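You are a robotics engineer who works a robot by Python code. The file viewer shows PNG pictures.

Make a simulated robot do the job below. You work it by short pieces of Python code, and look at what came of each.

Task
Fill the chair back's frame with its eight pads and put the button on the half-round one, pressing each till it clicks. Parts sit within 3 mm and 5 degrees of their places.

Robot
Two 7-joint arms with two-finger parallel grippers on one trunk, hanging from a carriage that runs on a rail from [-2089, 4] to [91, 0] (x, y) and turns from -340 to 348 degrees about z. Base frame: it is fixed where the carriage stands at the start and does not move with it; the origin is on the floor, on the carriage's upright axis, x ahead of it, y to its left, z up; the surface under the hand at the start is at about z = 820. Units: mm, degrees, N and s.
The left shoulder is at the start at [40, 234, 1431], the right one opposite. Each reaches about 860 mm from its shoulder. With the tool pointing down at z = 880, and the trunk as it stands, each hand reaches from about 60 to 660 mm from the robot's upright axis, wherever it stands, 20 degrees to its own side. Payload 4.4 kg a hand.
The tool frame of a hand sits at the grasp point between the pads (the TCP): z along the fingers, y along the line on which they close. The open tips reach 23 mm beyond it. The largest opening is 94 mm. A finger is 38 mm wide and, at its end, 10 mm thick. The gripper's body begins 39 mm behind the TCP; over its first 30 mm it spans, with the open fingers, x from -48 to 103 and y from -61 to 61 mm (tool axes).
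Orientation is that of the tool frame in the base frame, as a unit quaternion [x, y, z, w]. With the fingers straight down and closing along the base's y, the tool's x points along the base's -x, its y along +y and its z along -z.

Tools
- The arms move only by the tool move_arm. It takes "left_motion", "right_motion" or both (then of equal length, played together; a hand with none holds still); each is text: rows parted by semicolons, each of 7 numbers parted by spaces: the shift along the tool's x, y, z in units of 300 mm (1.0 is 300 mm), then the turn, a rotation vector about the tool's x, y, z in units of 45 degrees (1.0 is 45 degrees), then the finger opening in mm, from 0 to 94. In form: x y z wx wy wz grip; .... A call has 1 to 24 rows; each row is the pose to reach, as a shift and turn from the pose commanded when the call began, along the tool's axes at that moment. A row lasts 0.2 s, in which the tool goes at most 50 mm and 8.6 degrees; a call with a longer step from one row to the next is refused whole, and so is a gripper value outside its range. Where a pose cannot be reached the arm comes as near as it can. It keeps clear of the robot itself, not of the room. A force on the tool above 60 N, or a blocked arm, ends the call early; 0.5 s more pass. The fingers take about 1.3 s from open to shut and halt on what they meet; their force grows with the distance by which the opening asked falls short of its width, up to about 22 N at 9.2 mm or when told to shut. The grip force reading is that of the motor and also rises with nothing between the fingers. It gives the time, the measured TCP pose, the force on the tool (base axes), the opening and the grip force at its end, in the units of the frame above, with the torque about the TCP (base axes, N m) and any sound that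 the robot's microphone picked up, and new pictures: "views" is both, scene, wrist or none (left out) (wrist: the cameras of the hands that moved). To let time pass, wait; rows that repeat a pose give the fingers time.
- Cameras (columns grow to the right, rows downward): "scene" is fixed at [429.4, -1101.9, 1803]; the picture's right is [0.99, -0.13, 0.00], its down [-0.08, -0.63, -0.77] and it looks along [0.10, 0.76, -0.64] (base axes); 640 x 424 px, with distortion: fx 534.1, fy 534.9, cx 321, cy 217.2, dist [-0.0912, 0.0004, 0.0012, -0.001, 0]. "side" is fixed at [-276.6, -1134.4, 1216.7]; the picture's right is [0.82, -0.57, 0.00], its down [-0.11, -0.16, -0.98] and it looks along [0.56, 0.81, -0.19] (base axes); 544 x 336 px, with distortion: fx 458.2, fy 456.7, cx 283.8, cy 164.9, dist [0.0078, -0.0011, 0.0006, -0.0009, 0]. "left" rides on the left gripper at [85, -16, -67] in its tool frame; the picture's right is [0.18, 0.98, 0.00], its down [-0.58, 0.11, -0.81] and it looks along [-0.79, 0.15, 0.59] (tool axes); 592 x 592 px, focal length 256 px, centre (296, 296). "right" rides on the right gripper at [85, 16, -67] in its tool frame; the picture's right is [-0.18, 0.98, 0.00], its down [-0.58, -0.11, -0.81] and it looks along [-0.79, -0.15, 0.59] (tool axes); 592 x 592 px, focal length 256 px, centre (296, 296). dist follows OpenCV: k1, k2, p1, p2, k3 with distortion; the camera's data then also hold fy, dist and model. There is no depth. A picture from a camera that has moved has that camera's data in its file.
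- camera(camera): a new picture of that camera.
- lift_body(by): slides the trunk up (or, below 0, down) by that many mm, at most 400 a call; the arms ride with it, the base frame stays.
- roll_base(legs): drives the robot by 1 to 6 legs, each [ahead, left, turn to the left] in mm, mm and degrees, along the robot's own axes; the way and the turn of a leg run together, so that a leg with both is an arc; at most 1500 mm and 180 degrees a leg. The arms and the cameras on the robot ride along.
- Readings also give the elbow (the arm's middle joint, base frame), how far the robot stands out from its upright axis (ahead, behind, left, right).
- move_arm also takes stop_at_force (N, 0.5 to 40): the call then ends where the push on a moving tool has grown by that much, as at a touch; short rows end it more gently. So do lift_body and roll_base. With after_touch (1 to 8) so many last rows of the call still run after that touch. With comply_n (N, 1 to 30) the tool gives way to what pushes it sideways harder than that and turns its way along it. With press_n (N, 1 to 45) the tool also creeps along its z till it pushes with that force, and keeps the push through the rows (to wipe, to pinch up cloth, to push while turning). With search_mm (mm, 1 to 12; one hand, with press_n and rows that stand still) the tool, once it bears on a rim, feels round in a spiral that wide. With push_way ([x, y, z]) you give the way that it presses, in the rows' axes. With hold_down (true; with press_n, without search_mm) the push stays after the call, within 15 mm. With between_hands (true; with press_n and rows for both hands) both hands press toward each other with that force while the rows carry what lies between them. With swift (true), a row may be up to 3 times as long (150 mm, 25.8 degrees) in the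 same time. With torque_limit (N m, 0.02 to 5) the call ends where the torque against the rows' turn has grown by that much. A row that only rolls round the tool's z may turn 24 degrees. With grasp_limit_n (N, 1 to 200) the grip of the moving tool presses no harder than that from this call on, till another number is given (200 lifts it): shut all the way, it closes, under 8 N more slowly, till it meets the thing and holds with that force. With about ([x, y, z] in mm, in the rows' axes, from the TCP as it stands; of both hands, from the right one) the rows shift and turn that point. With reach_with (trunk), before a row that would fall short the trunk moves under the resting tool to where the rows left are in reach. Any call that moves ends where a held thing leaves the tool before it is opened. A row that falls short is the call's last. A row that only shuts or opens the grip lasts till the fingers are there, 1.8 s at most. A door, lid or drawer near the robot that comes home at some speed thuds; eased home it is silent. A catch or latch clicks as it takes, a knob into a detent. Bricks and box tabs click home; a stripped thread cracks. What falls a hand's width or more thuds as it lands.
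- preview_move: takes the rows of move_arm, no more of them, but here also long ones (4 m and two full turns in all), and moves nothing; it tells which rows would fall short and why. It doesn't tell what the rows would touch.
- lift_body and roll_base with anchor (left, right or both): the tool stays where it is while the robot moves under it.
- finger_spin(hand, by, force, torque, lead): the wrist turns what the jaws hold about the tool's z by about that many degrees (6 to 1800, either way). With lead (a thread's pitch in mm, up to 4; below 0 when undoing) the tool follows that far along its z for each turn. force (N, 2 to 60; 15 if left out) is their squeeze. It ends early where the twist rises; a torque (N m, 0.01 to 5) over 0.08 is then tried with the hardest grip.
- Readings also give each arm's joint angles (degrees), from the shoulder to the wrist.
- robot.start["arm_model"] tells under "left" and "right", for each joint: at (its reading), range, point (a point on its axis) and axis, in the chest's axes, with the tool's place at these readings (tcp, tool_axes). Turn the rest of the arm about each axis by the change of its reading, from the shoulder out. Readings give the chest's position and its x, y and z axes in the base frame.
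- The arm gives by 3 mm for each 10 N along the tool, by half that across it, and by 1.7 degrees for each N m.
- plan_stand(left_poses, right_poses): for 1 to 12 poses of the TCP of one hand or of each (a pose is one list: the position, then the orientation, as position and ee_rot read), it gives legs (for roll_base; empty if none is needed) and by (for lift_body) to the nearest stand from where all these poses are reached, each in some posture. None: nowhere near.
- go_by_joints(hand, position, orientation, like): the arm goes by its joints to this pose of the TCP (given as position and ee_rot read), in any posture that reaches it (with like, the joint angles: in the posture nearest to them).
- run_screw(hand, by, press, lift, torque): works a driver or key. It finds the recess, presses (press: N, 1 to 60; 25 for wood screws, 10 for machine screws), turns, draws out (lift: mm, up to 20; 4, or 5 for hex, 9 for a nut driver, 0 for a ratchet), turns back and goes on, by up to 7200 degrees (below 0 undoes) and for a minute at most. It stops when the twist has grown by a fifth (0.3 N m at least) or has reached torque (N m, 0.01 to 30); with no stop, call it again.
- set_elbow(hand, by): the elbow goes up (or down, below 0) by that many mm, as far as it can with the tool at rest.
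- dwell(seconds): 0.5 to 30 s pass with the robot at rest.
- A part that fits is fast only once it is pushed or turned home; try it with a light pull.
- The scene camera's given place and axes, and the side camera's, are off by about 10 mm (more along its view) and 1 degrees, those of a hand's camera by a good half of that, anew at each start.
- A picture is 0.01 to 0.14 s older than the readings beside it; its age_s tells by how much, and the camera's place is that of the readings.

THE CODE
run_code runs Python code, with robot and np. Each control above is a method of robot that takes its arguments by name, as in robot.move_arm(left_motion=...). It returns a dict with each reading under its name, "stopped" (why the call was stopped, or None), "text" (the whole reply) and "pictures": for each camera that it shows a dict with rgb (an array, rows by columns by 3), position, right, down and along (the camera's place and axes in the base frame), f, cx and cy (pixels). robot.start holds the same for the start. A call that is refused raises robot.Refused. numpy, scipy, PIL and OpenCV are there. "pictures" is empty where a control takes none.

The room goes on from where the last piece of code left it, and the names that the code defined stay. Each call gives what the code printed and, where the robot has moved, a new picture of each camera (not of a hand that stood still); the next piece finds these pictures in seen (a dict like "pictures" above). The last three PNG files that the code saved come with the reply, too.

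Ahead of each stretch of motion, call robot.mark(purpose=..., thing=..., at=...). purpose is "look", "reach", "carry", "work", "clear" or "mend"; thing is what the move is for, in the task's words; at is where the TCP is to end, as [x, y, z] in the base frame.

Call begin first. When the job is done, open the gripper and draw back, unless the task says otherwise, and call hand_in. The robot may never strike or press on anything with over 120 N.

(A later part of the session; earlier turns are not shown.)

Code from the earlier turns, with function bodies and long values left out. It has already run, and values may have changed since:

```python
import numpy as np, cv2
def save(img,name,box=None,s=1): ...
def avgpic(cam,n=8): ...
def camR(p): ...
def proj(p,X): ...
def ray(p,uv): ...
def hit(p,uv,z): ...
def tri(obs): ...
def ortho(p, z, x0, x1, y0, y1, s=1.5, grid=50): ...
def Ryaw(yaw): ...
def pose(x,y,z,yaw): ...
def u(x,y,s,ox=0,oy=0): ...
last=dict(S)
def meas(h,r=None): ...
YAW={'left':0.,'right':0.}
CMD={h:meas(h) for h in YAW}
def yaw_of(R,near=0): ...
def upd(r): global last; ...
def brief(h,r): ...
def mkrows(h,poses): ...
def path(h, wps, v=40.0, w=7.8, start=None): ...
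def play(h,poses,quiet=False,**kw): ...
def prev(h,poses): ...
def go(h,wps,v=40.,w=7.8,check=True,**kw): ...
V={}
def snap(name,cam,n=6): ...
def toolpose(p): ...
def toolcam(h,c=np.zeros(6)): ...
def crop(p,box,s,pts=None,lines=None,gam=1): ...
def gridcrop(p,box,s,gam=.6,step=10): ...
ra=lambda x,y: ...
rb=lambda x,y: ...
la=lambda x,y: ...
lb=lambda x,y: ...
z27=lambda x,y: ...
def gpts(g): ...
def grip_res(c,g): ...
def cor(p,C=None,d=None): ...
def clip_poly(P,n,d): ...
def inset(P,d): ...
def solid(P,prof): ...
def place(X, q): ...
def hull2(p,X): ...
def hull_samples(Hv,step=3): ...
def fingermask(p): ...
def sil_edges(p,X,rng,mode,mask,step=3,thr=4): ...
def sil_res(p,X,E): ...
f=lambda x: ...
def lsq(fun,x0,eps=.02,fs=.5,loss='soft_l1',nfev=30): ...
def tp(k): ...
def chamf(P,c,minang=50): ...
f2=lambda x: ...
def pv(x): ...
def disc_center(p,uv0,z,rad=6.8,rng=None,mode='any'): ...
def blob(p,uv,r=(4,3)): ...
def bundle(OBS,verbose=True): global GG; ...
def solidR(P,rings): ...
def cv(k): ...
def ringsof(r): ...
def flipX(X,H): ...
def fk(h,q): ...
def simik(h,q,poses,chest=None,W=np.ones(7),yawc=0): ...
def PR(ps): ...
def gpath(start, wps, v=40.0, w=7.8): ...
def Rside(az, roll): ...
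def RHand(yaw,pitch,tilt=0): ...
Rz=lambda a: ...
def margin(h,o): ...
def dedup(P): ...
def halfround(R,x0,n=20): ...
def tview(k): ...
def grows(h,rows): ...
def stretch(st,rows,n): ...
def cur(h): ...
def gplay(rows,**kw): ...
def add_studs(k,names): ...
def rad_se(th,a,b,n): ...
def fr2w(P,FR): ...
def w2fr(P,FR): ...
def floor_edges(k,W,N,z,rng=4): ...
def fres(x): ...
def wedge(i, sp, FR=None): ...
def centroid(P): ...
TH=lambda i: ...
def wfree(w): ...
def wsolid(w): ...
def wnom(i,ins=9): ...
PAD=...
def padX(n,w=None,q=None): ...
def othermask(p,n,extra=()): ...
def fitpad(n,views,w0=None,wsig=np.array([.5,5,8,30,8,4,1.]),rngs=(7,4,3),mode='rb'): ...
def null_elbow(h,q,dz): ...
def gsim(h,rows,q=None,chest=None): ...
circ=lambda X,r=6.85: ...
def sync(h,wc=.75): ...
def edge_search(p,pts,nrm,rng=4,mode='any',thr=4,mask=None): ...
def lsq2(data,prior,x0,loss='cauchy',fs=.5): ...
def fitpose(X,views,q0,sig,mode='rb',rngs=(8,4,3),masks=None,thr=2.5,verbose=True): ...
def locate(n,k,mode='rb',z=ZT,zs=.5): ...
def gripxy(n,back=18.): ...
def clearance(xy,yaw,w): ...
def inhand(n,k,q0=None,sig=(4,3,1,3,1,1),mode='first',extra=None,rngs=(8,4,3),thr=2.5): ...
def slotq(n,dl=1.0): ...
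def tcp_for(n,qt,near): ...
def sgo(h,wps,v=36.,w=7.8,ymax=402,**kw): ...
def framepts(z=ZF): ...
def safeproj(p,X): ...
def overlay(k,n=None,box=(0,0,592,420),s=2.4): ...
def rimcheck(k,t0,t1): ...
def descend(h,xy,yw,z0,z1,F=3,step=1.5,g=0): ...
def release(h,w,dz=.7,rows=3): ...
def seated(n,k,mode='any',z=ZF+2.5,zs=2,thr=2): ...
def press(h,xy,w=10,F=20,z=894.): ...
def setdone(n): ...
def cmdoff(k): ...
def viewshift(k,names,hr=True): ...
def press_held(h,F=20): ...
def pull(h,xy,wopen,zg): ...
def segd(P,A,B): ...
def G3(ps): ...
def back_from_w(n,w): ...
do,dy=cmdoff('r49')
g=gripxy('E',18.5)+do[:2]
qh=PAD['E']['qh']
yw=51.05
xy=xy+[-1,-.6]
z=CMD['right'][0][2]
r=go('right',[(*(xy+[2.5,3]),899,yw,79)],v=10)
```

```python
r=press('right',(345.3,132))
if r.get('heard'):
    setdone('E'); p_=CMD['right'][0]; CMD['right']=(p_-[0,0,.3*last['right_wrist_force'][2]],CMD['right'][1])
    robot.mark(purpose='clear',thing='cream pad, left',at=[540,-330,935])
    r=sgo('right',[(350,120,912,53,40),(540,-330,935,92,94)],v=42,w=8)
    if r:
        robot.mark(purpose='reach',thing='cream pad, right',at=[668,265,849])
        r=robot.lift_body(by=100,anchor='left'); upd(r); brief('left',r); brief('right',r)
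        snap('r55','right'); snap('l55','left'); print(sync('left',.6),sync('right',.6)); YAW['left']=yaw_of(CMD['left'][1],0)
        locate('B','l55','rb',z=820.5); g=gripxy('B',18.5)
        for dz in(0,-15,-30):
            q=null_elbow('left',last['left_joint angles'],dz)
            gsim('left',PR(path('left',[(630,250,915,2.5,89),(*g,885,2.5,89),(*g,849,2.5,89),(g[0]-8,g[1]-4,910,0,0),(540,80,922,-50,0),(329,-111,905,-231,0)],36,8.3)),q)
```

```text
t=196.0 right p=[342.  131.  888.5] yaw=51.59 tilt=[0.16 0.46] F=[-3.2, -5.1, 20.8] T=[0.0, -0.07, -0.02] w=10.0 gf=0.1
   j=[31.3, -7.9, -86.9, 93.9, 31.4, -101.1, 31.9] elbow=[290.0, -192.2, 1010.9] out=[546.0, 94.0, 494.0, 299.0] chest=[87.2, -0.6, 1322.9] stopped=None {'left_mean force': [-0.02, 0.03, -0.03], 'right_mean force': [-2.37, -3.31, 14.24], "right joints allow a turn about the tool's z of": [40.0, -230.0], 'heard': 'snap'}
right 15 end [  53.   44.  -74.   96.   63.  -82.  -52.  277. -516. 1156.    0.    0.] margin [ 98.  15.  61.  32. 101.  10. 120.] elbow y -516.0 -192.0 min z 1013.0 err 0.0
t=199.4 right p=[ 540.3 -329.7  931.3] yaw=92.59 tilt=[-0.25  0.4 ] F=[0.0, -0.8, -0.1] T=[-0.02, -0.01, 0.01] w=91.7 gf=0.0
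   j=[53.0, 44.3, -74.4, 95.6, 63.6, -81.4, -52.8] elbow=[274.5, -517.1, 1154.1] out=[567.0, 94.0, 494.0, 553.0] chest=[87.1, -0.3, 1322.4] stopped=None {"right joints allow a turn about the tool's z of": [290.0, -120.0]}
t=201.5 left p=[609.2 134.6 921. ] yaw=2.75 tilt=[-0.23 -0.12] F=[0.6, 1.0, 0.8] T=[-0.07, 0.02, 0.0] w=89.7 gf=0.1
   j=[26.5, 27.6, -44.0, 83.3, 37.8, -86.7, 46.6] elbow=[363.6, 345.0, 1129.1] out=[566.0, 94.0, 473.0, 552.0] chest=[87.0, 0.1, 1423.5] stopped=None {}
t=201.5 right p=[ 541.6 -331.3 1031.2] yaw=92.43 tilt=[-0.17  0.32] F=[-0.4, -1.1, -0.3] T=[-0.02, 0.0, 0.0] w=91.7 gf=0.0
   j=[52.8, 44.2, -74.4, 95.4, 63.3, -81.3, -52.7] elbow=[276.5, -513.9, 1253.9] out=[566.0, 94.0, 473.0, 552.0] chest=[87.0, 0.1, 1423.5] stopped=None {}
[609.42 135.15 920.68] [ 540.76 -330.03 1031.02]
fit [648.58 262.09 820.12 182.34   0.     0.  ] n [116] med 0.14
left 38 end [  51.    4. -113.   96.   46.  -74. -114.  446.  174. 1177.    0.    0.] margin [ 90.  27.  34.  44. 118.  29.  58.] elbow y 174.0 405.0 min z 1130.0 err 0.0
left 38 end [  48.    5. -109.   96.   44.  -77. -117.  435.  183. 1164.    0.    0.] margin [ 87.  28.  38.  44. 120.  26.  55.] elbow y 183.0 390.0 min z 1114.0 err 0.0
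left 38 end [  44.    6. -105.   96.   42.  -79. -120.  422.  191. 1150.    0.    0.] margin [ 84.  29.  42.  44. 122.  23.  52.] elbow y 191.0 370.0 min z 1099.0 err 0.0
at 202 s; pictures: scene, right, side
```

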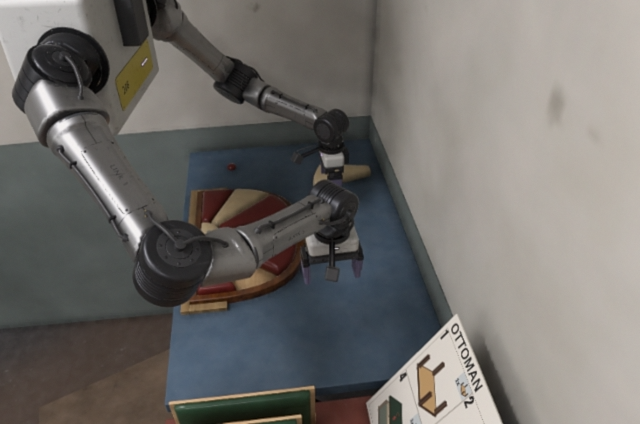

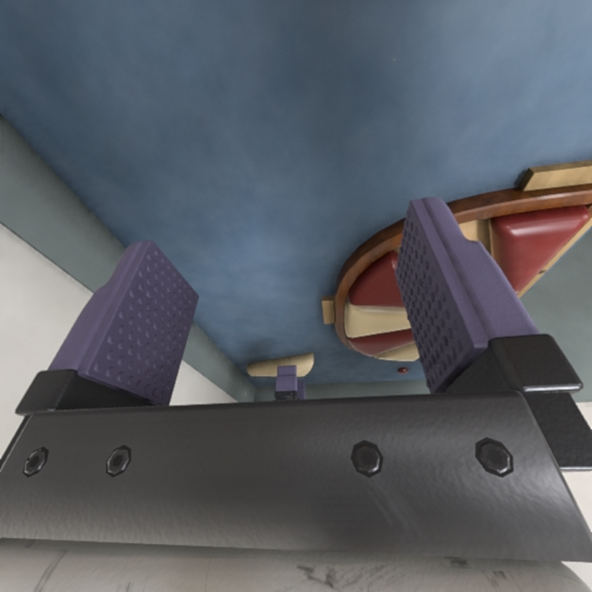

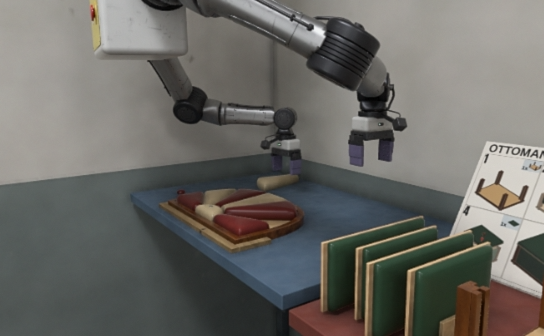

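```python
r=sgo('left',[(*(g-[6,2]),893,2.4,90)],v=34,ymax=398)
if r:
    snap('l56','left'); tp('l56'); locate('B','l56','rb',z=820.5)
    do,dy=cmdoff('l56'); g=gripxy('B',18)+do[:2]; yw=PAD['B']['q'][2]-180+dy; print(do,g,yw)
    r=sgo('left',[(*g,875,yw,90),(*g,849,yw,90)],v=20)
    snap('l57','left'); tp('l57'); save(inhand('B','l57',[-18,PAD['B']['yax'],-28.5,180,0,0],(4,3,1,3,.3,.1),mode='rb'),'a.png')
```

```text
left 6 end [  29.   34.  -40.   67.   45.  -76.   29.  373.  384. 1153.    0.    0.] margin [ 93.  51. 103.  62. 119.  29. 127.] elbow y 352.0 384.0 min z 1130.0 err 0.0
t=203.2 left p=[661.7 263.9 893.6] yaw=2.52 tilt=[ 0.01 -0.23] F=[-0.6, 0.5, 1.0] T=[-0.01, 0.0, -0.02] w=89.7 gf=0.0
   j=[28.3, 33.9, -39.3, 67.7, 44.4, -76.9, 28.7] elbow=[370.5, 383.7, 1151.5] out=[570.0, 94.0, 507.0, 552.0] chest=[87.0, -0.0, 1423.5] stopped=None {"left joints allow a turn about the tool's z of": [210.0, -210.0]}
l56 cam-derived [661.86 264.2  892.84] 2.48 [-0.06 -0.23] cmd [660.94 263.84 893.  ]
fit [649.6  260.61 819.6  182.44   0.     0.  ] n [242] med 0.08
[-0.92 -0.36  0.16] [666.54 264.  ] 2.364861460787631
left 4 end [  30.   29.  -40.   55.   43.  -70.   24.  381.  354. 1144.    0.    0.] margin [ 95.  52. 107.  53. 120.  39. 144.] elbow y 354.0 376.0 min z 1144.0 err 0.0
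t=204.3 left p=[666.4 263.7 848.6] yaw=2.52 tilt=[ 0.   -0.11] F=[-0.1, 0.0, -0.5] T=[-0.04, -0.02, -0.04] w=89.7 gf=0.0
   j=[29.8, 29.2, -40.1, 55.8, 43.3, -70.3, 24.1] elbow=[378.3, 354.4, 1144.6] out=[575.0, 94.0, 480.0, 552.0] chest=[86.9, 0.2, 1423.5] stopped=None {"left joints allow a turn about the tool's z of": [200.0, -200.0]}
l57 cam-derived [666.74 263.39 849.87] 2.5 [-0.07 -0.09] cmd [666.54 264.   849.  ]
fit [-18.15  -2.43 -29.07 179.91   0.09   0.08] n [242] med 0.11
at 204 s; pictures: scene, left, side, a.png
```

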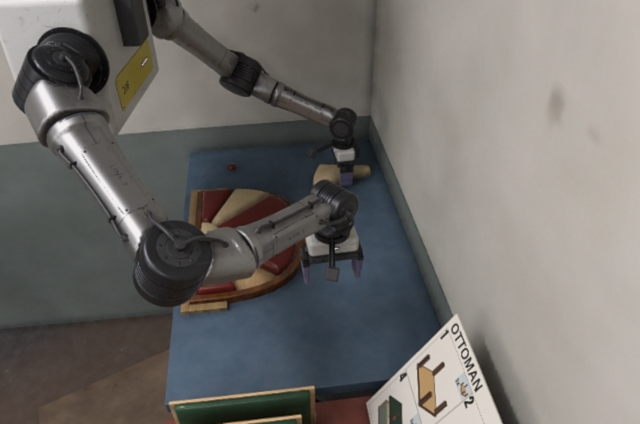

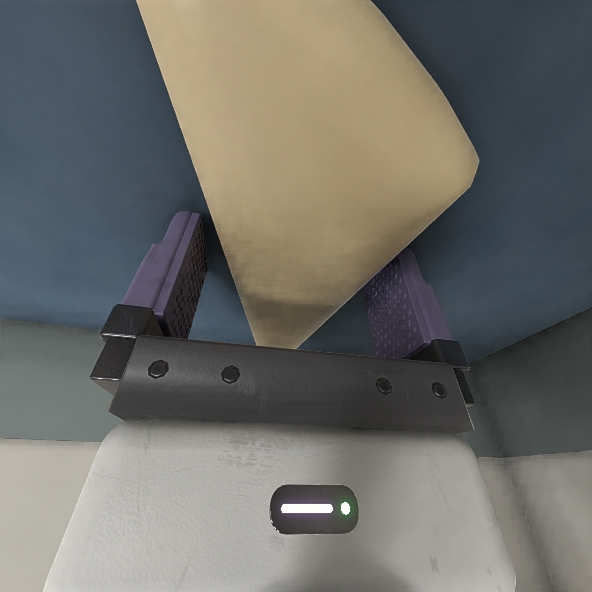

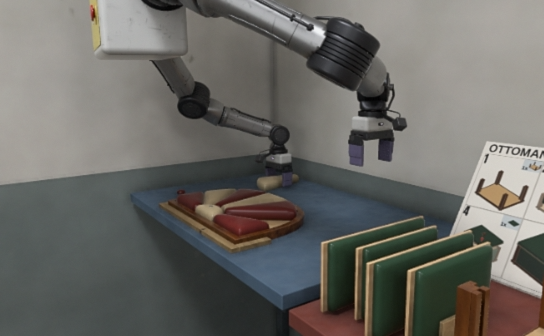

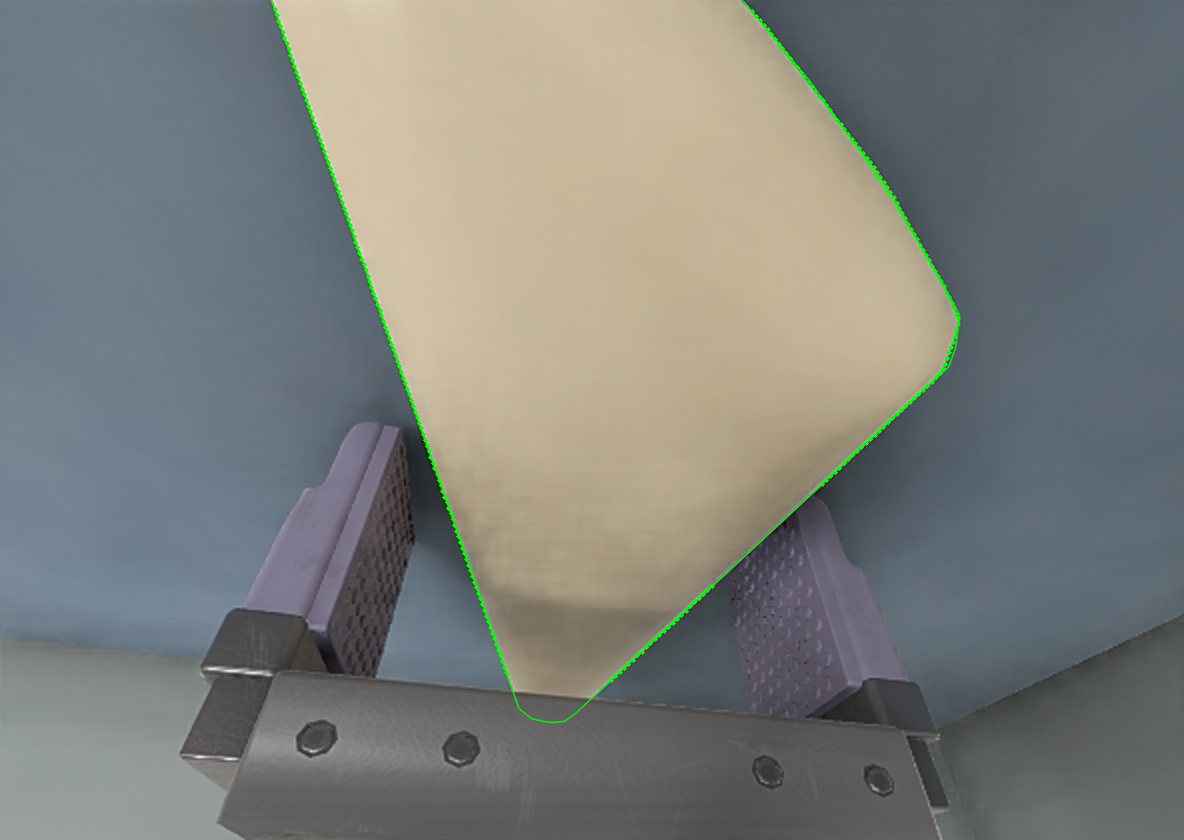

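```python
r=play('left',[(*g,848,yw,90),(*g,848,yw,0)])
snap('l58','left'); inhand('B','l58',PAD['B']['qh']+[0,0,1,0,0,0],sig=(4,3,.7,3,.3,.1),mode='rb'); print('back by width',back_from_w('B',last['left_grip_width']))
xy,yw=tcp_for('B',slotq('B',0),-231); print(xy,yw)
if 70<last['left_grip_width']<76:
    robot.mark(purpose='carry',thing='cream pad, right',at=[*xy,887])
    r=sgo('left',[(g[0]-3,g[1]-8,885,1,0),(560,90,920,-40,0),(xy[0]+16,xy[1]+14,916,-217,0),(*xy,902,yw,0)],v=36,w=8.3,ymax=398)
    if r:
        snap('l59','left'); tp('l59'); save(overlay('l59','B'),'a.png')
        qk=PAD['B']['qh'].copy(); m=fingermask(V['l59']); m[300:]=True; inhand('B','l59',sig=(.3,3,.3,3,.3,.1),mode='any',extra=m,rngs=(4,3)); PAD['B']['qh']=qk
```

```text
t=205.7 left p=[666.6 262.6 847.8] yaw=2.52 tilt=[ 0.   -0.11] F=[0.2, -0.1, -1.1] T=[-0.02, -0.06, -0.04] w=73.7 gf=22.3
   j=[29.8, 29.1, -40.1, 55.6, 43.2, -70.1, 24.0] elbow=[382.1, 353.0, 1140.2] out=[575.0, 94.0, 479.0, 552.0] chest=[86.9, 0.1, 1423.5] stopped=None {"left joints allow a turn about the tool's z of": [200.0, -200.0]}
fit [-18.19  -2.98 -27.82 180.06   0.11   0.09] n [220] med 0.1
back by width 17.80090843517587
[ 328.52 -110.54] -231.62364842756278
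left 32 end [  50.    5. -112.   96.   45.  -75. -116.  441.  177. 1171.    0.    0.] margin [ 93.  28.  35.  44. 119.  29.  56.] elbow y 177.0 376.0 min z 1128.0 err 0.1
t=213.0 left p=[ 327.7 -111.2  903.2] yaw=-231.54 tilt=[0.15 0.05] F=[0.0, 0.0, -0.8] T=[0.01, 0.04, 0.02] w=73.6 gf=21.6
   j=[49.7, 4.6, -111.7, 96.0, 45.5, -75.1, -115.9] elbow=[442.4, 175.5, 1172.7] out=[566.0, 94.0, 305.0, 552.0] chest=[86.9, -0.0, 1423.2] stopped=None {"left joints allow a turn about the tool's z of": [80.0, -270.0]}
l59 cam-derived [ 328.08 -110.24  903.34] -231.61 [0.17 0.14] cmd [ 328.52 -110.54  902.  ]
fit [-18.2   -3.03 -27.78 180.02   0.13   0.11] n [188] med 0.13
at 213 s; pictures: scene, left, side, a.png
```

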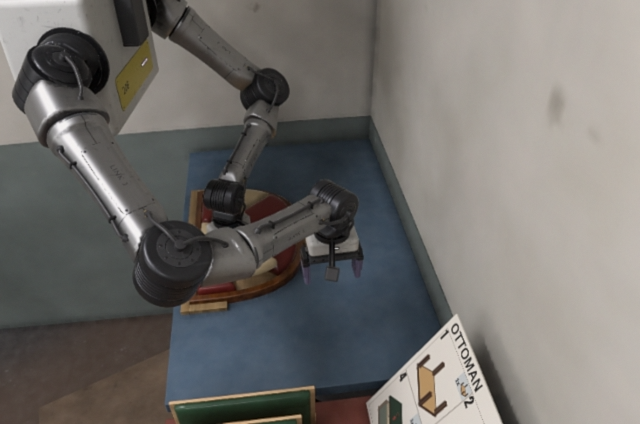

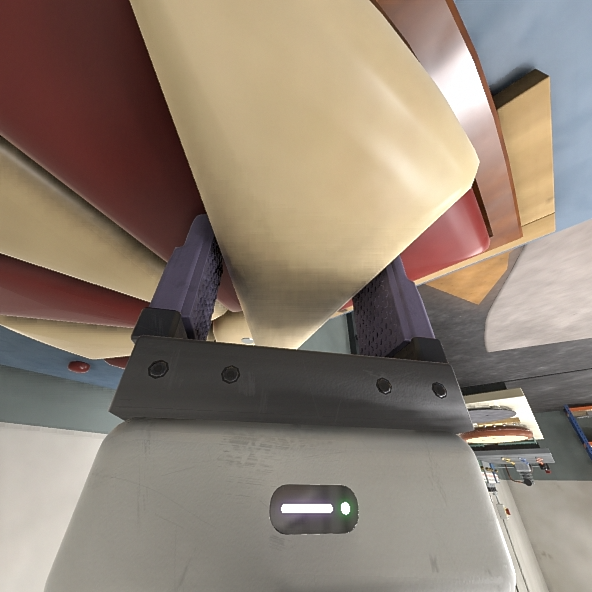

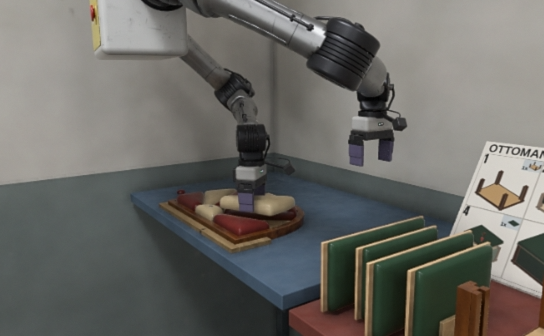

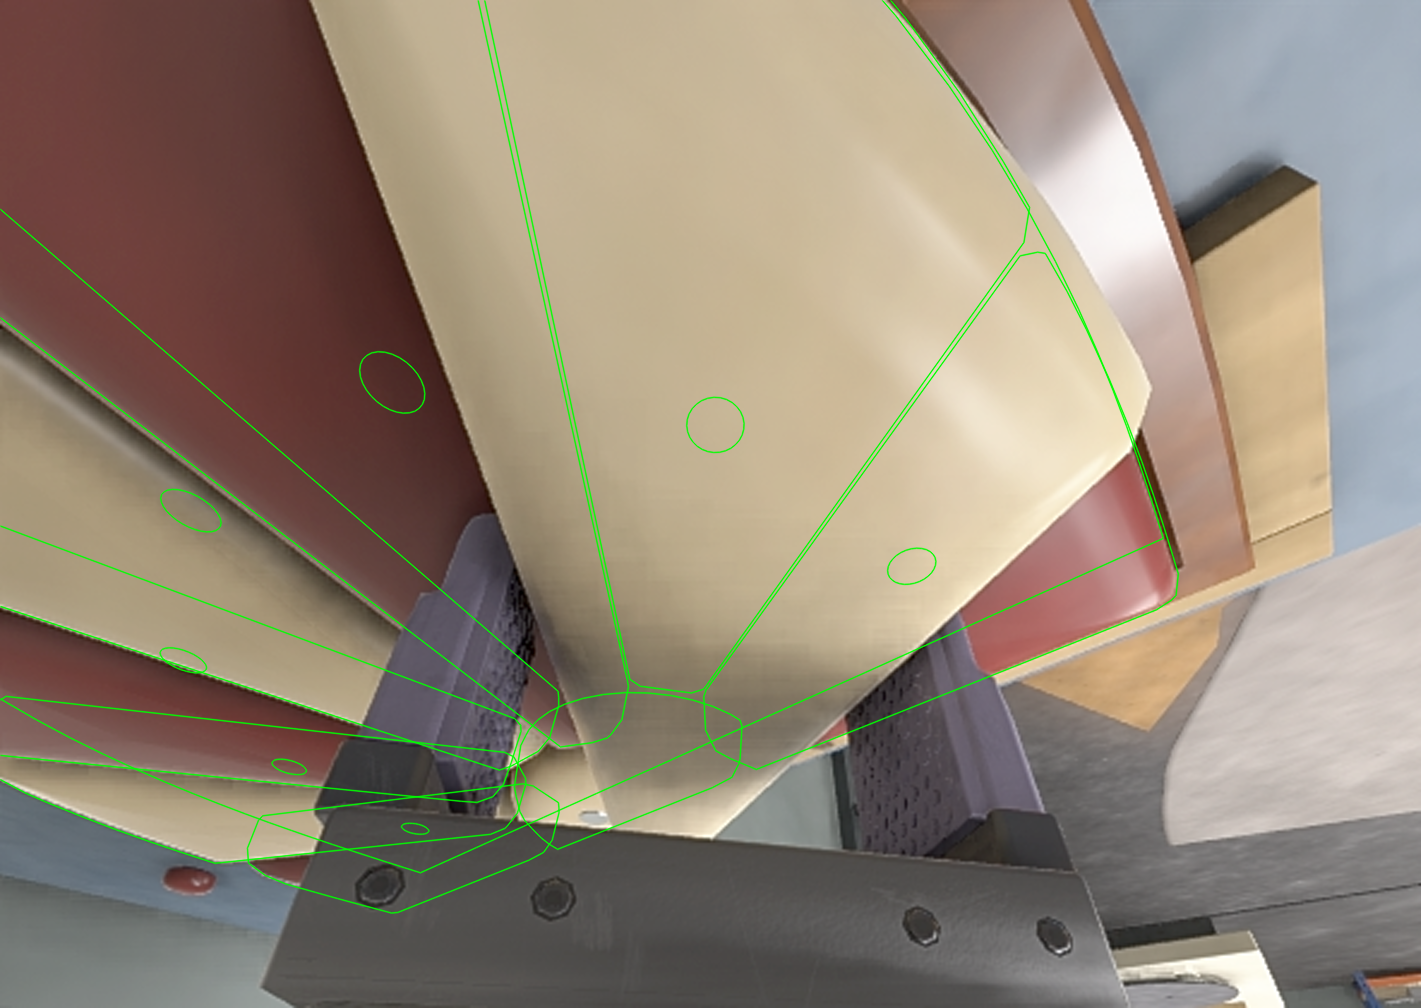

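```python
xy=np.array([329,-110.5])
r=play('left',[(*xy,898,yw,0),(*xy,893,yw,0)],quiet=True)
r=descend('left',xy,yw,893,879,F=3,step=1.6)
if r['stopped'] and last['left_position'][2]<890:
    r=release('left',79,dz=1.5,rows=4); print(r.get('heard'))
    robot.mark(purpose='work',thing='cream pad, right',at=[341,-122,889])
    r=go('left',[(*(xy+[2.5,-3]),899,yw,79)],v=10)
    snap('l60','left'); tp('l60'); save(seated('B','l60'),'a.png')
```

```text
t=215.5 left p=[ 328.8 -110.2  885.6] yaw=-231.44 tilt=[-0.05  0.15] F=[-0.3, 0.7, -0.2] T=[-0.01, 0.05, 0.04] w=73.6 gf=22.0
   j=[48.4, 4.2, -112.3, 93.1, 44.8, -73.1, -116.8] elbow=[437.4, 175.3, 1165.9] out=[567.0, 94.0, 305.0, 552.0] chest=[87.0, 0.1, 1423.2] stopped=stopped in row 7 (left hand): the force on the tool changed by as much as was asked; the commanded pose now lies on the row's line, as far along as the tool got {"left joints allow a turn about the tool's z of": [80.0, -260.0], 'stopped in row 7 (left hand)': "the force on the tool changed by as much as was asked; the commanded pose now lies on the row's line, as far along as the tool got"}
None
t=217.5 left p=[ 332.3 -113.8  899.8] yaw=-231.44 tilt=[-0.05  0.15] F=[0.2, -0.1, -0.6] T=[-0.03, -0.01, 0.03] w=79.2 gf=0.1
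   j=[49.5, 4.2, -111.6, 94.7, 45.8, -74.4, -116.5] elbow=[440.5, 173.1, 1170.5] out=[567.0, 94.0, 305.0, 552.0] chest=[87.0, 0.1, 1423.2] stopped=None {"left joints allow a turn about the tool's z of": [80.0, -260.0]}
l60 cam-derived [ 332.22 -113.75  899.35] -231.34 [0.01 0.06] cmd [ 331.5 -113.5  899. ]
fit [ 342.88 -122.5   834.11  -51.44   -0.23    0.05] n [249] med 0.1
   off slot (along, across, z, yaw): [-0.29  0.85] 1.5 0.13
at 218 s; pictures: scene, left, side, a.png
```

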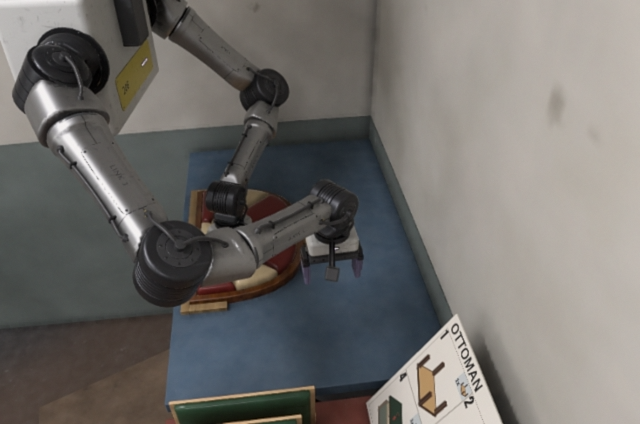

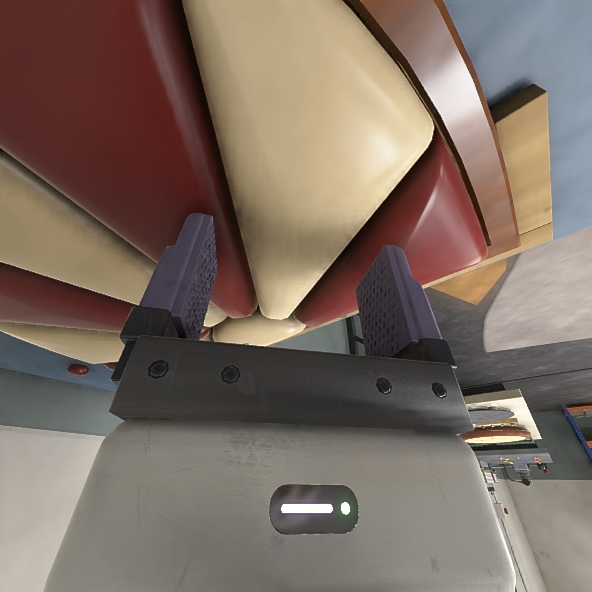

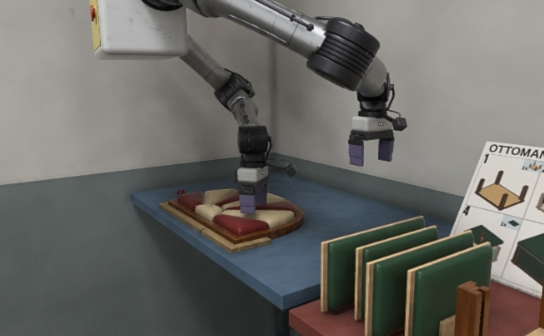

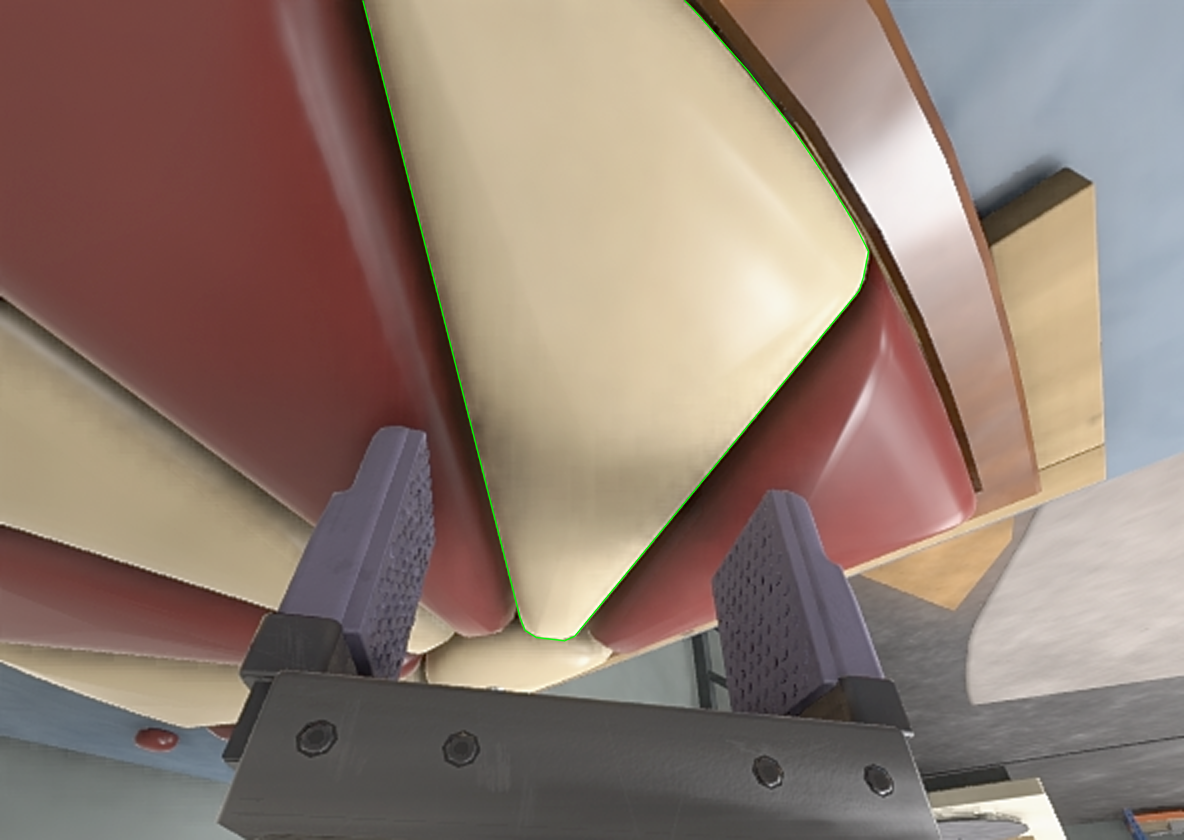

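```python
r=press('left',(341,-122))
if r.get('heard'): setdone('B')
BX=tri([(cv('l0'),np.array([376,19.])),(cv('l28'),np.array([537,363.])),(cv('l30'),u(1106,624,2)),(cv('r15'),np.array([302,389.]))]); print(BX); BX=BX[0]
ims=[]
for k in('l0','l27','l28','l30','r13','r15','l59','sd1'):
    c_=proj(cv(k),BX).round().astype(int); x0=int(np.clip(c_[0]-28,0,V[k]['rgb'].shape[1]-56)); y0=int(np.clip(c_[1]-24,0,500))
    ims.append(crop(V[k],(x0,y0,x0+56,y0+48),7,gam=.55))
save(np.vstack([np.hstack(ims[:4]),np.hstack(ims[4:])]),'a.png')
```

```text
t=221.4 left p=[ 341.5 -123.7  886.5] yaw=-231.44 tilt=[0.15 0.05] F=[-2.5, 5.8, 19.8] T=[0.01, -0.08, 0.02] w=10.3 gf=0.1
   j=[49.1, 2.8, -111.4, 90.5, 46.2, -72.6, -118.6] elbow=[436.7, 164.7, 1167.9] out=[567.0, 94.0, 304.0, 551.0] chest=[87.2, 0.6, 1423.2] stopped=None {'left_mean force': [-1.38, 3.65, 15.13], 'right_mean force': [-0.21, 0.12, -0.3], "left joints allow a turn about the tool's z of": [70.0, -260.0], 'heard': 'snap'}
(array([319.81, 362.96, 826.47]), [array([ 0.7, -2.3]), array([-0.8,  0.3]), array([-0.3,  1.1]), array([ 0.1, -0.6])])
at 221 s; pictures: scene, left, side, a.png
```

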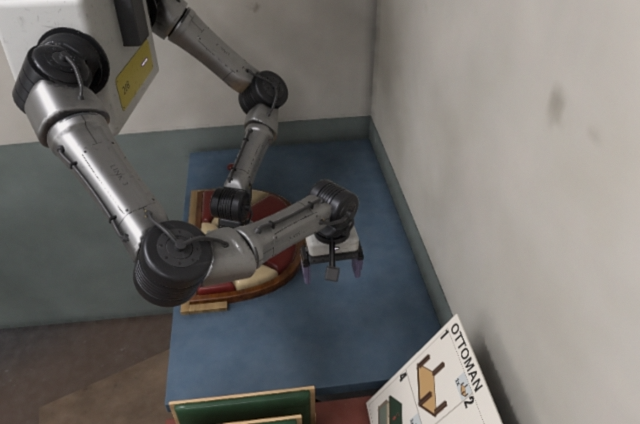

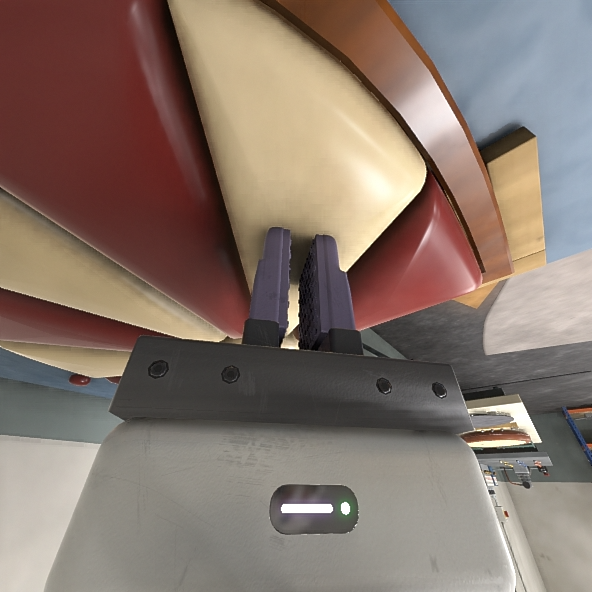

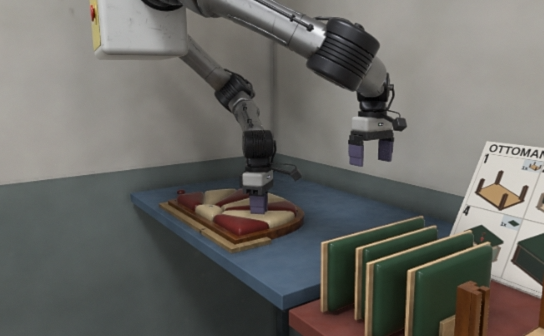

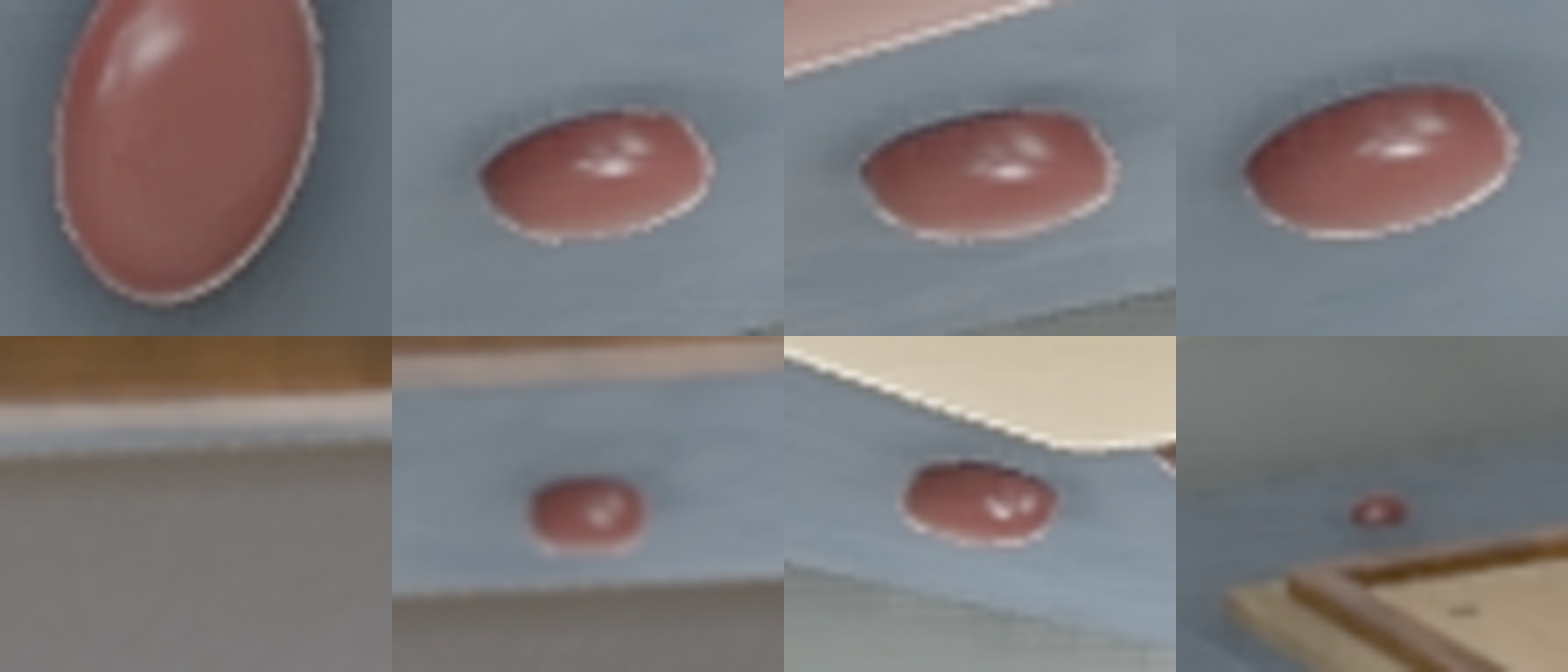

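```python
def bsolid(R,H,hs,ri):
    a=np.linspace(0,2*np.pi,32,endpoint=False); rings=[(0,0)]+[(hs+(H-hs)*np.sin(t),ri*(1-np.cos(t))) for t in np.radians([0,22.5,45,67.5,90])]
    return np.vstack([np.c_[(R-d_)*np.cos(a),(R-d_)*np.sin(a),0*a+z] for z,d_ in rings])
ks=['l0','l27','l28','l30']; ps=[cv(k) for k in ks]; x0=np.r_[319.8,363,14,13,6,6,np.zeros(12)]; x=x0.copy()
mkb=lambda x:[bsolid(*x[2:6])+[x[0],x[1],820.3]+x[6+3*j:9+3*j] for j in range(4)]
for rng in(4,3):
    Es=[sil_edges(p,X,rng,'first',None,step=1.5,thr=2.5) for p,X in zip(ps,mkb(x))]
    x=lsq2(lambda x:np.concatenate([sil_res(p,X,E) for p,X,E in zip(ps,mkb(x),Es)]),lambda x:(x-x0)/np.r_[9,9,3,3,3,3,np.ones(12)],x).x
print(x[:6]); BTN=x[:6].copy(); BS=bsolid(*BTN[2:])
p_=CMD['left'][0].copy(); st_=[*p_[:2],881,YAW['left'],10]
for yaw in(0,30):
    ps1=path('left',[(342,-112,915,-224,30),(350,120,925,yaw-25,46)],40,8.4,start=st_); o=gsim('left',PR(ps1))
    for dz in(0,-10,-20,-30):
        q=null_elbow('left',o[-1,:7],dz)
        o2=gsim('left',PR(path('left',[(314,356,890,yaw,46),(320,363,844,yaw,46),(316,345,910,yaw,46),(262,4.5,910,yaw,46)],36,start=ps1[-1])),q)
```

```text
[320.13 364.75  14.8   10.81   4.9    7.11]
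left 27 end [   2.   37.  -54.  122.   22.  -91.   45.  229.  423. 1110.    0.    0.] margin [ 68.  27.  37.  22. 118.  24.  56.] elbow y 174.0 423.0 min z 1110.0 err 0.0
left 22 end [  -7.   17.  -59.  116.    2.  -98.   70.  151.  312. 1058.    0.    0.] margin [ 42.  40.  88.  17. 133.  17. 102.] elbow y 312.0 568.0 min z 1058.0 err 0.0
left 22 end [ -12.   14.  -54.  116.   -1.  -98.   65.  123.  300. 1058.    0.    0.] margin [ 34.  37.  93.  18. 133.  17. 107.] elbow y 300.0 561.0 min z 1058.0 err 0.0
left 22 end [ -16.   11.  -49.  116.   -5.  -98.   59.   95.  285. 1059.    0.    0.] margin [ 28.  34.  98.  18. 132.  17. 113.] elbow y 285.0 545.0 min z 1059.0 err 0.0
left 22 end [ -20.    6.  -43.  116.   -9.  -97.   51.   62.  263. 1064.    0.    0.] margin [ 25.  29. 104.  18. 133.  18. 121.] elbow y 263.0 512.0 min z 1064.0 err 0.0
left 30 end [  -6.   32.  -44.  122.   18.  -94.   67.  186.  403. 1093.    0.    0.] margin [ 60.  27.  37.  22. 118.  21.  56.] elbow y 174.0 403.0 min z 1093.0 err 0.1
left 22 end [ -15.   12.  -50.  116.   -4.  -98.   91.  103.  290. 1059.    0.    0.] margin [ 30.  35.  97.  18. 132.  17.  81.] elbow y 290.0 551.0 min z 1059.0 err 0.0
left 22 end [ -19.    8.  -45.  116.   -8.  -97.   84.   71.  270. 1063.    0.    0.] margin [ 26.  31. 102.  18. 133.  18.  88.] elbow y 270.0 522.0 min z 1063.0 err 0.0
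left 22 end [ -25.    1.  -38.  116.  -14.  -95.   74.   33.  238. 1072.    0.    0.] margin [ 25.  24. 109.  18. 135.  18.  98.] elbow y 238.0 472.0 min z 1072.0 err 0.0
left 22 end [ -33.  -12.  -26.  116.  -24.  -89.   57.  -23.  162. 1105.    0.    0.] margin [ 28.  11. 121.  18. 140.  16. 115.] elbow y 162.0 372.0 min z 1069.0 err 0.0
at 221 s; pictures: none, as the robot has not moved
```

```python
ch=np.array(last['chest position']); Rc=Rz(-9.9)
def wfk(h,q):
    t,R,pts,axs=fk(h,q); return Rc.apply(t)+ch,Rc*R,Rc.apply(pts)+ch
psA=path('left',[(342,-116,930,-226,30)],30,8,start=st_); oA=gsim('left',PR(psA)); qA=oA[-1,:7]
cands={}
for yaw in(0,20):
  for seed in([-30,0,40,120,0,-85,-30],[-30,10,30,120,10,-85,-10],[-30,20,20,120,20,-85,0]):
    o=simik('left',seed,[(np.array([300,352,925.]),Ryaw(yaw))]*3,yawc=-9.9); qB=o[-1,:7]
    T=[wfk('left',qA+(qB-qA)*a) for a in np.linspace(0,1,21)]
    low=[min((t+R.apply([[x,y,z] for x,z in((-19,23),(19,23),(113,-39)) for y in(-40,40)]))[:,2]) for t,R,_ in T]
    print(yaw,o[-1].round(),'elbow ymax',max(a[2][3][1] for a in T).round(),'tool ymax',max(a[0][1] for a in T).round(),'xmax',max(a[0][0] for a in T).round(),'lowest',round(min(low)),'tilt',round(max(np.degrees(np.arccos(-a[1].apply([0,0,1])[2])) for a in T)))
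    gsim('left',PR(path('left',[(318,362,880,yaw,46),(320,364,844,yaw,46),(316,345,910,yaw,46),(262,4.5,910,yaw,46),(262,4.5,889,yaw,46)],36,start=[300,352,925,yaw,46])),qB)
    cands[(yaw,seed[1])]=qB
```

```text
left 4 end [  51.    5. -109.   98.   48.  -78. -112.  450.  180. 1180.    0.    0.] margin [115.  26.  36.  46. 116.  37.  54.] elbow y 169.0 180.0 min z 1169.0 err 0.1
0 [ -28.  -11.   37.  125.    9.  -96.  -27.   10.  200. 1082.    0.    0.] elbow ymax 200.0 tool ymax 352.0 xmax 506.0 lowest 898 tilt 41
left 17 end [ -37.  -23.  -17.  113.  -28.  -81.   16.  -38.  105. 1132.    0.    0.] margin [ 27.   0. 110.  18. 135.  20. 144.] elbow y 103.0 211.0 min z 1071.0 err 0.0
0 [ -36.    2.   26.  125.   17.  -92.  -10.  -20.  286. 1103.    0.    0.] elbow ymax 286.0 tool ymax 352.0 xmax 445.0 lowest 890 tilt 37
left 17 end [ -37.  -23.  -17.  113.  -28.  -81.   16.  -38.  105. 1132.    0.    0.] margin [ 27.   0. 121.  18. 135.  24. 156.] elbow y 103.0 290.0 min z 1087.0 err 0.0
0 [ -40.   13.   19.  125.   22.  -88.    2.  -25.  354. 1127.    0.    0.] elbow ymax 354.0 tool ymax 352.0 xmax 404.0 lowest 881 tilt 35
left 17 end [ -34.  -15.  -23.  113.  -25.  -85.   24.  -26.  147. 1111.    0.    0.] margin [ 27.   7. 124.  18. 139.  25. 148.] elbow y 145.0 354.0 min z 1103.0 err 0.0
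20 [ -23.  -16.   43.  125.    4.  -97.  -15.   34.  162. 1077.    0.    0.] elbow ymax 180.0 tool ymax 352.0 xmax 538.0 lowest 900 tilt 44
left 17 end [ -37.  -23.  -17.  113.  -28.  -81.   36.  -38.  105. 1132.    0.    0.] margin [ 27.   0. 104.  18. 135.  19. 136.] elbow y 103.0 177.0 min z 1067.0 err 0.1
20 [ -32.   -4.   31.  125.   13.  -95.    2.   -8.  242. 1091.    0.    0.] elbow ymax 242.0 tool ymax 352.0 xmax 474.0 lowest 894 tilt 39
left 17 end [ -37.  -23.  -17.  113.  -28.  -81.   36.  -38.  105. 1132.    0.    0.] margin [ 27.   0. 116.  18. 135.  22. 136.] elbow y 103.0 249.0 min z 1078.0 err 0.0
20 [ -37.    6.   23.  125.   19.  -91.   14.  -23.  311. 1111.    0.    0.] elbow ymax 311.0 tool ymax 352.0 xmax 429.0 lowest 886 tilt 36
left 17 end [ -37.  -22.  -17.  113.  -28.  -81.   36.  -38.  108. 1130.    0.    0.] margin [ 28.   1. 124.  18. 135.  25. 136.] elbow y 106.0 313.0 min z 1094.0 err 0.0
at 221 s; pictures: none, as the robot has not moved
```

```python
for mid in[(345,10,935,-60,46),(330,20,935,-20,46)]:
  psA=path('left',[(342,-116,915,-224,30),mid],40,8.4,start=st_); oA=gsim('left',PR(psA)); qA=oA[-1,:7]
  for yaw,seed in((0,[-30,22,18,120,22,-85,0]),(20,[-40,16,17,125,24,-86,24])):
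    o=simik('left',seed,[(np.array([300,352,925.]),Ryaw(yaw))]*3,yawc=-9.9); qB=o[-1,:7]
    T=[wfk('left',qA+(qB-qA)*a) for a in np.linspace(0,1,21)]
    low=[min((t+R.apply([[x,y,z] for x,z in((-19,23),(19,23),(113,-39)) for y in(-40,40)]))[:,2]) for t,R,_ in T]
    print('  ',yaw,o[-1].round(),'elbow ymax',max(a[2][3][1] for a in T).round(),'tool ymax',max(a[0][1] for a in T).round(),'xmax',max(a[0][0] for a in T).round(),'lowest',round(min(low)),'tilt',round(max(np.degrees(np.arccos(-a[1].apply([0,0,1])[2])) for a in T)))
    for ye in(yaw,-35): gsim('left',PR(path('left',[(318,362,880,yaw,46),(320,364,844,yaw,46),(316,345,910,yaw,46),(262,4.5,910,ye,46),(262,4.5,889,ye,46)],36,start=[300,352,925,yaw,46])),qB)
    cands[yaw]=qB
```

```text
left 23 end [  13.   23.  -67.  115.   21.  -98.   20.  277.  329. 1080.    0.    0.] margin [ 79.  27.  37.  29. 118.  17.  56.] elbow y 172.0 329.0 min z 1080.0 err 0.1
   0 [ -41.   15.   18.  125.   22.  -87.    4.  -24.  363. 1130.    0.    0.] elbow ymax 363.0 tool ymax 352.0 xmax 374.0 lowest 888 tilt 12
left 17 end [ -34.  -14.  -24.  113.  -24.  -85.   25.  -23.  154. 1107.    0.    0.] margin [ 27.   9. 123.  18. 140.  25. 147.] elbow y 153.0 363.0 min z 1102.0 err 0.0
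left 17 end [ -28.   -3.  -33.  113.  -17.  -90.    3.   13.  214. 1081.    0.    0.] margin [ 27.  20. 114.  18. 142.  22. 166.] elbow y 213.0 363.0 min z 1081.0 err 0.0
   20 [ -41.   16.   17.  125.   23.  -87.   25.  -23.  369. 1133.    0.    0.] elbow ymax 369.0 tool ymax 352.0 xmax 372.0 lowest 887 tilt 12
left 17 end [ -33.  -13.  -24.  113.  -23.  -86.   46.  -21.  159. 1105.    0.    0.] margin [ 27.  10. 122.  18. 140.  25. 126.] elbow y 158.0 369.0 min z 1102.0 err 0.0
left 17 end [ -23.    3.  -39.  113.  -12.  -92.   12.   42.  246. 1069.    0.    0.] margin [ 27.  26. 108.  18. 141.  20. 146.] elbow y 245.0 369.0 min z 1069.0 err 0.0
left 27 end [   1.   20.  -55.  118.   12. -101.   49.  208.  321. 1062.    0.    0.] margin [ 67.  27.  37.  26. 118.  14.  56.] elbow y 173.0 322.0 min z 1062.0 err 0.1
   0 [ -41.   15.   18.  125.   22.  -87.    4.  -24.  363. 1130.    0.    0.] elbow ymax 363.0 tool ymax 352.0 xmax 354.0 lowest 885 tilt 9
left 17 end [ -34.  -14.  -24.  113.  -24.  -85.   25.  -23.  154. 1107.    0.    0.] margin [ 27.   9. 123.  18. 140.  25. 147.] elbow y 153.0 363.0 min z 1102.0 err 0.0
left 17 end [ -28.   -3.  -33.  113.  -17.  -90.    3.   13.  214. 1081.    0.    0.] margin [ 27.  20. 114.  18. 142.  22. 166.] elbow y 213.0 363.0 min z 1081.0 err 0.0
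   20 [ -41.   16.   17.  125.   23.  -87.   25.  -23.  369. 1133.    0.    0.] elbow ymax 369.0 tool ymax 352.0 xmax 352.0 lowest 884 tilt 8
left 17 end [ -33.  -13.  -24.  113.  -23.  -86.   46.  -21.  159. 1105.    0.    0.] margin [ 27.  10. 122.  18. 140.  25. 126.] elbow y 158.0 369.0 min z 1102.0 err 0.0
left 17 end [ -23.    3.  -39.  113.  -12.  -92.   12.   42.  246. 1069.    0.    0.] margin [ 27.  26. 108.  18. 141.  20. 146.] elbow y 245.0 369.0 min z 1069.0 err 0.0
at 221 s; pictures: none, as the robot has not moved
```

```python
p_=CMD['left'][0]; CMD['left']=(p_-[0,0,.3*last['left_wrist_force'][2]],CMD['left'][1])
robot.mark(purpose='reach',thing='button',at=[320,364.5,844])
r=sgo('left',[(342,-116,915,-224,30),(345,10,945,-60,46)],v=40,w=8.4)
if r and not r['stopped']:
    snap('l61','left')
    qB=simik('left',cands[0],[(np.array([298,354,930.]),Ryaw(0))]*3,yawc=-9.9)[-1]; print(qB.round())
    r=robot.go_by_joints(hand='left',position=[298,354,930],orientation=list(Ryaw(0).as_quat()),like=[float(a) for a in qB[:7]]); upd(r); YAW['left']=0.; brief('left',r)
    print(sync('left',.6)); snap('l62','left'); snap('sc62','scene'); snap('sd62','side')
```

```text
left 23 end [  13.   23.  -66.  117.   22. -100.   21.  280.  329. 1080.    0.    0.] margin [ 79.  27.  37.  27. 118.  15.  56.] elbow y 172.0 329.0 min z 1080.0 err 0.1
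t=226.5 left p=[345.    9.8 944.9] yaw=-59.75 tilt=[ 0.2  -0.11] F=[0.2, 0.4, 0.0] T=[-0.03, 0.01, 0.0] w=46.4 gf=0.1
   j=[12.9, 23.4, -66.0, 117.0, 21.3, -99.9, 20.4] elbow=[276.3, 326.5, 1081.2] out=[567.0, 94.0, 429.0, 552.0] chest=[87.0, 0.1, 1423.2] stopped=None {"left joints allow a turn about the tool's z of": [260.0, -160.0]}
[ -41.   15.   18.  125.   23.  -88.    4.  -26.  365. 1133.    0.    0.]
t=229.5 left p=[296.8 354.5 930.2] yaw=0.00 tilt=[0.11 0.  ] F=[0.3, -0.8, 0.8] T=[-0.02, 0.01, 0.0] w=46.4 gf=0.0
   j=[-41.7, 15.5, 18.3, 125.6, 23.6, -87.4, 4.6] elbow=[-26.1, 367.3, 1130.6] out=[566.0, 244.0, 437.0, 552.0] chest=[86.8, 0.7, 1423.4] stopped=None {}
[297.8  353.96 930.35]
at 230 s; pictures: scene, left, side
```

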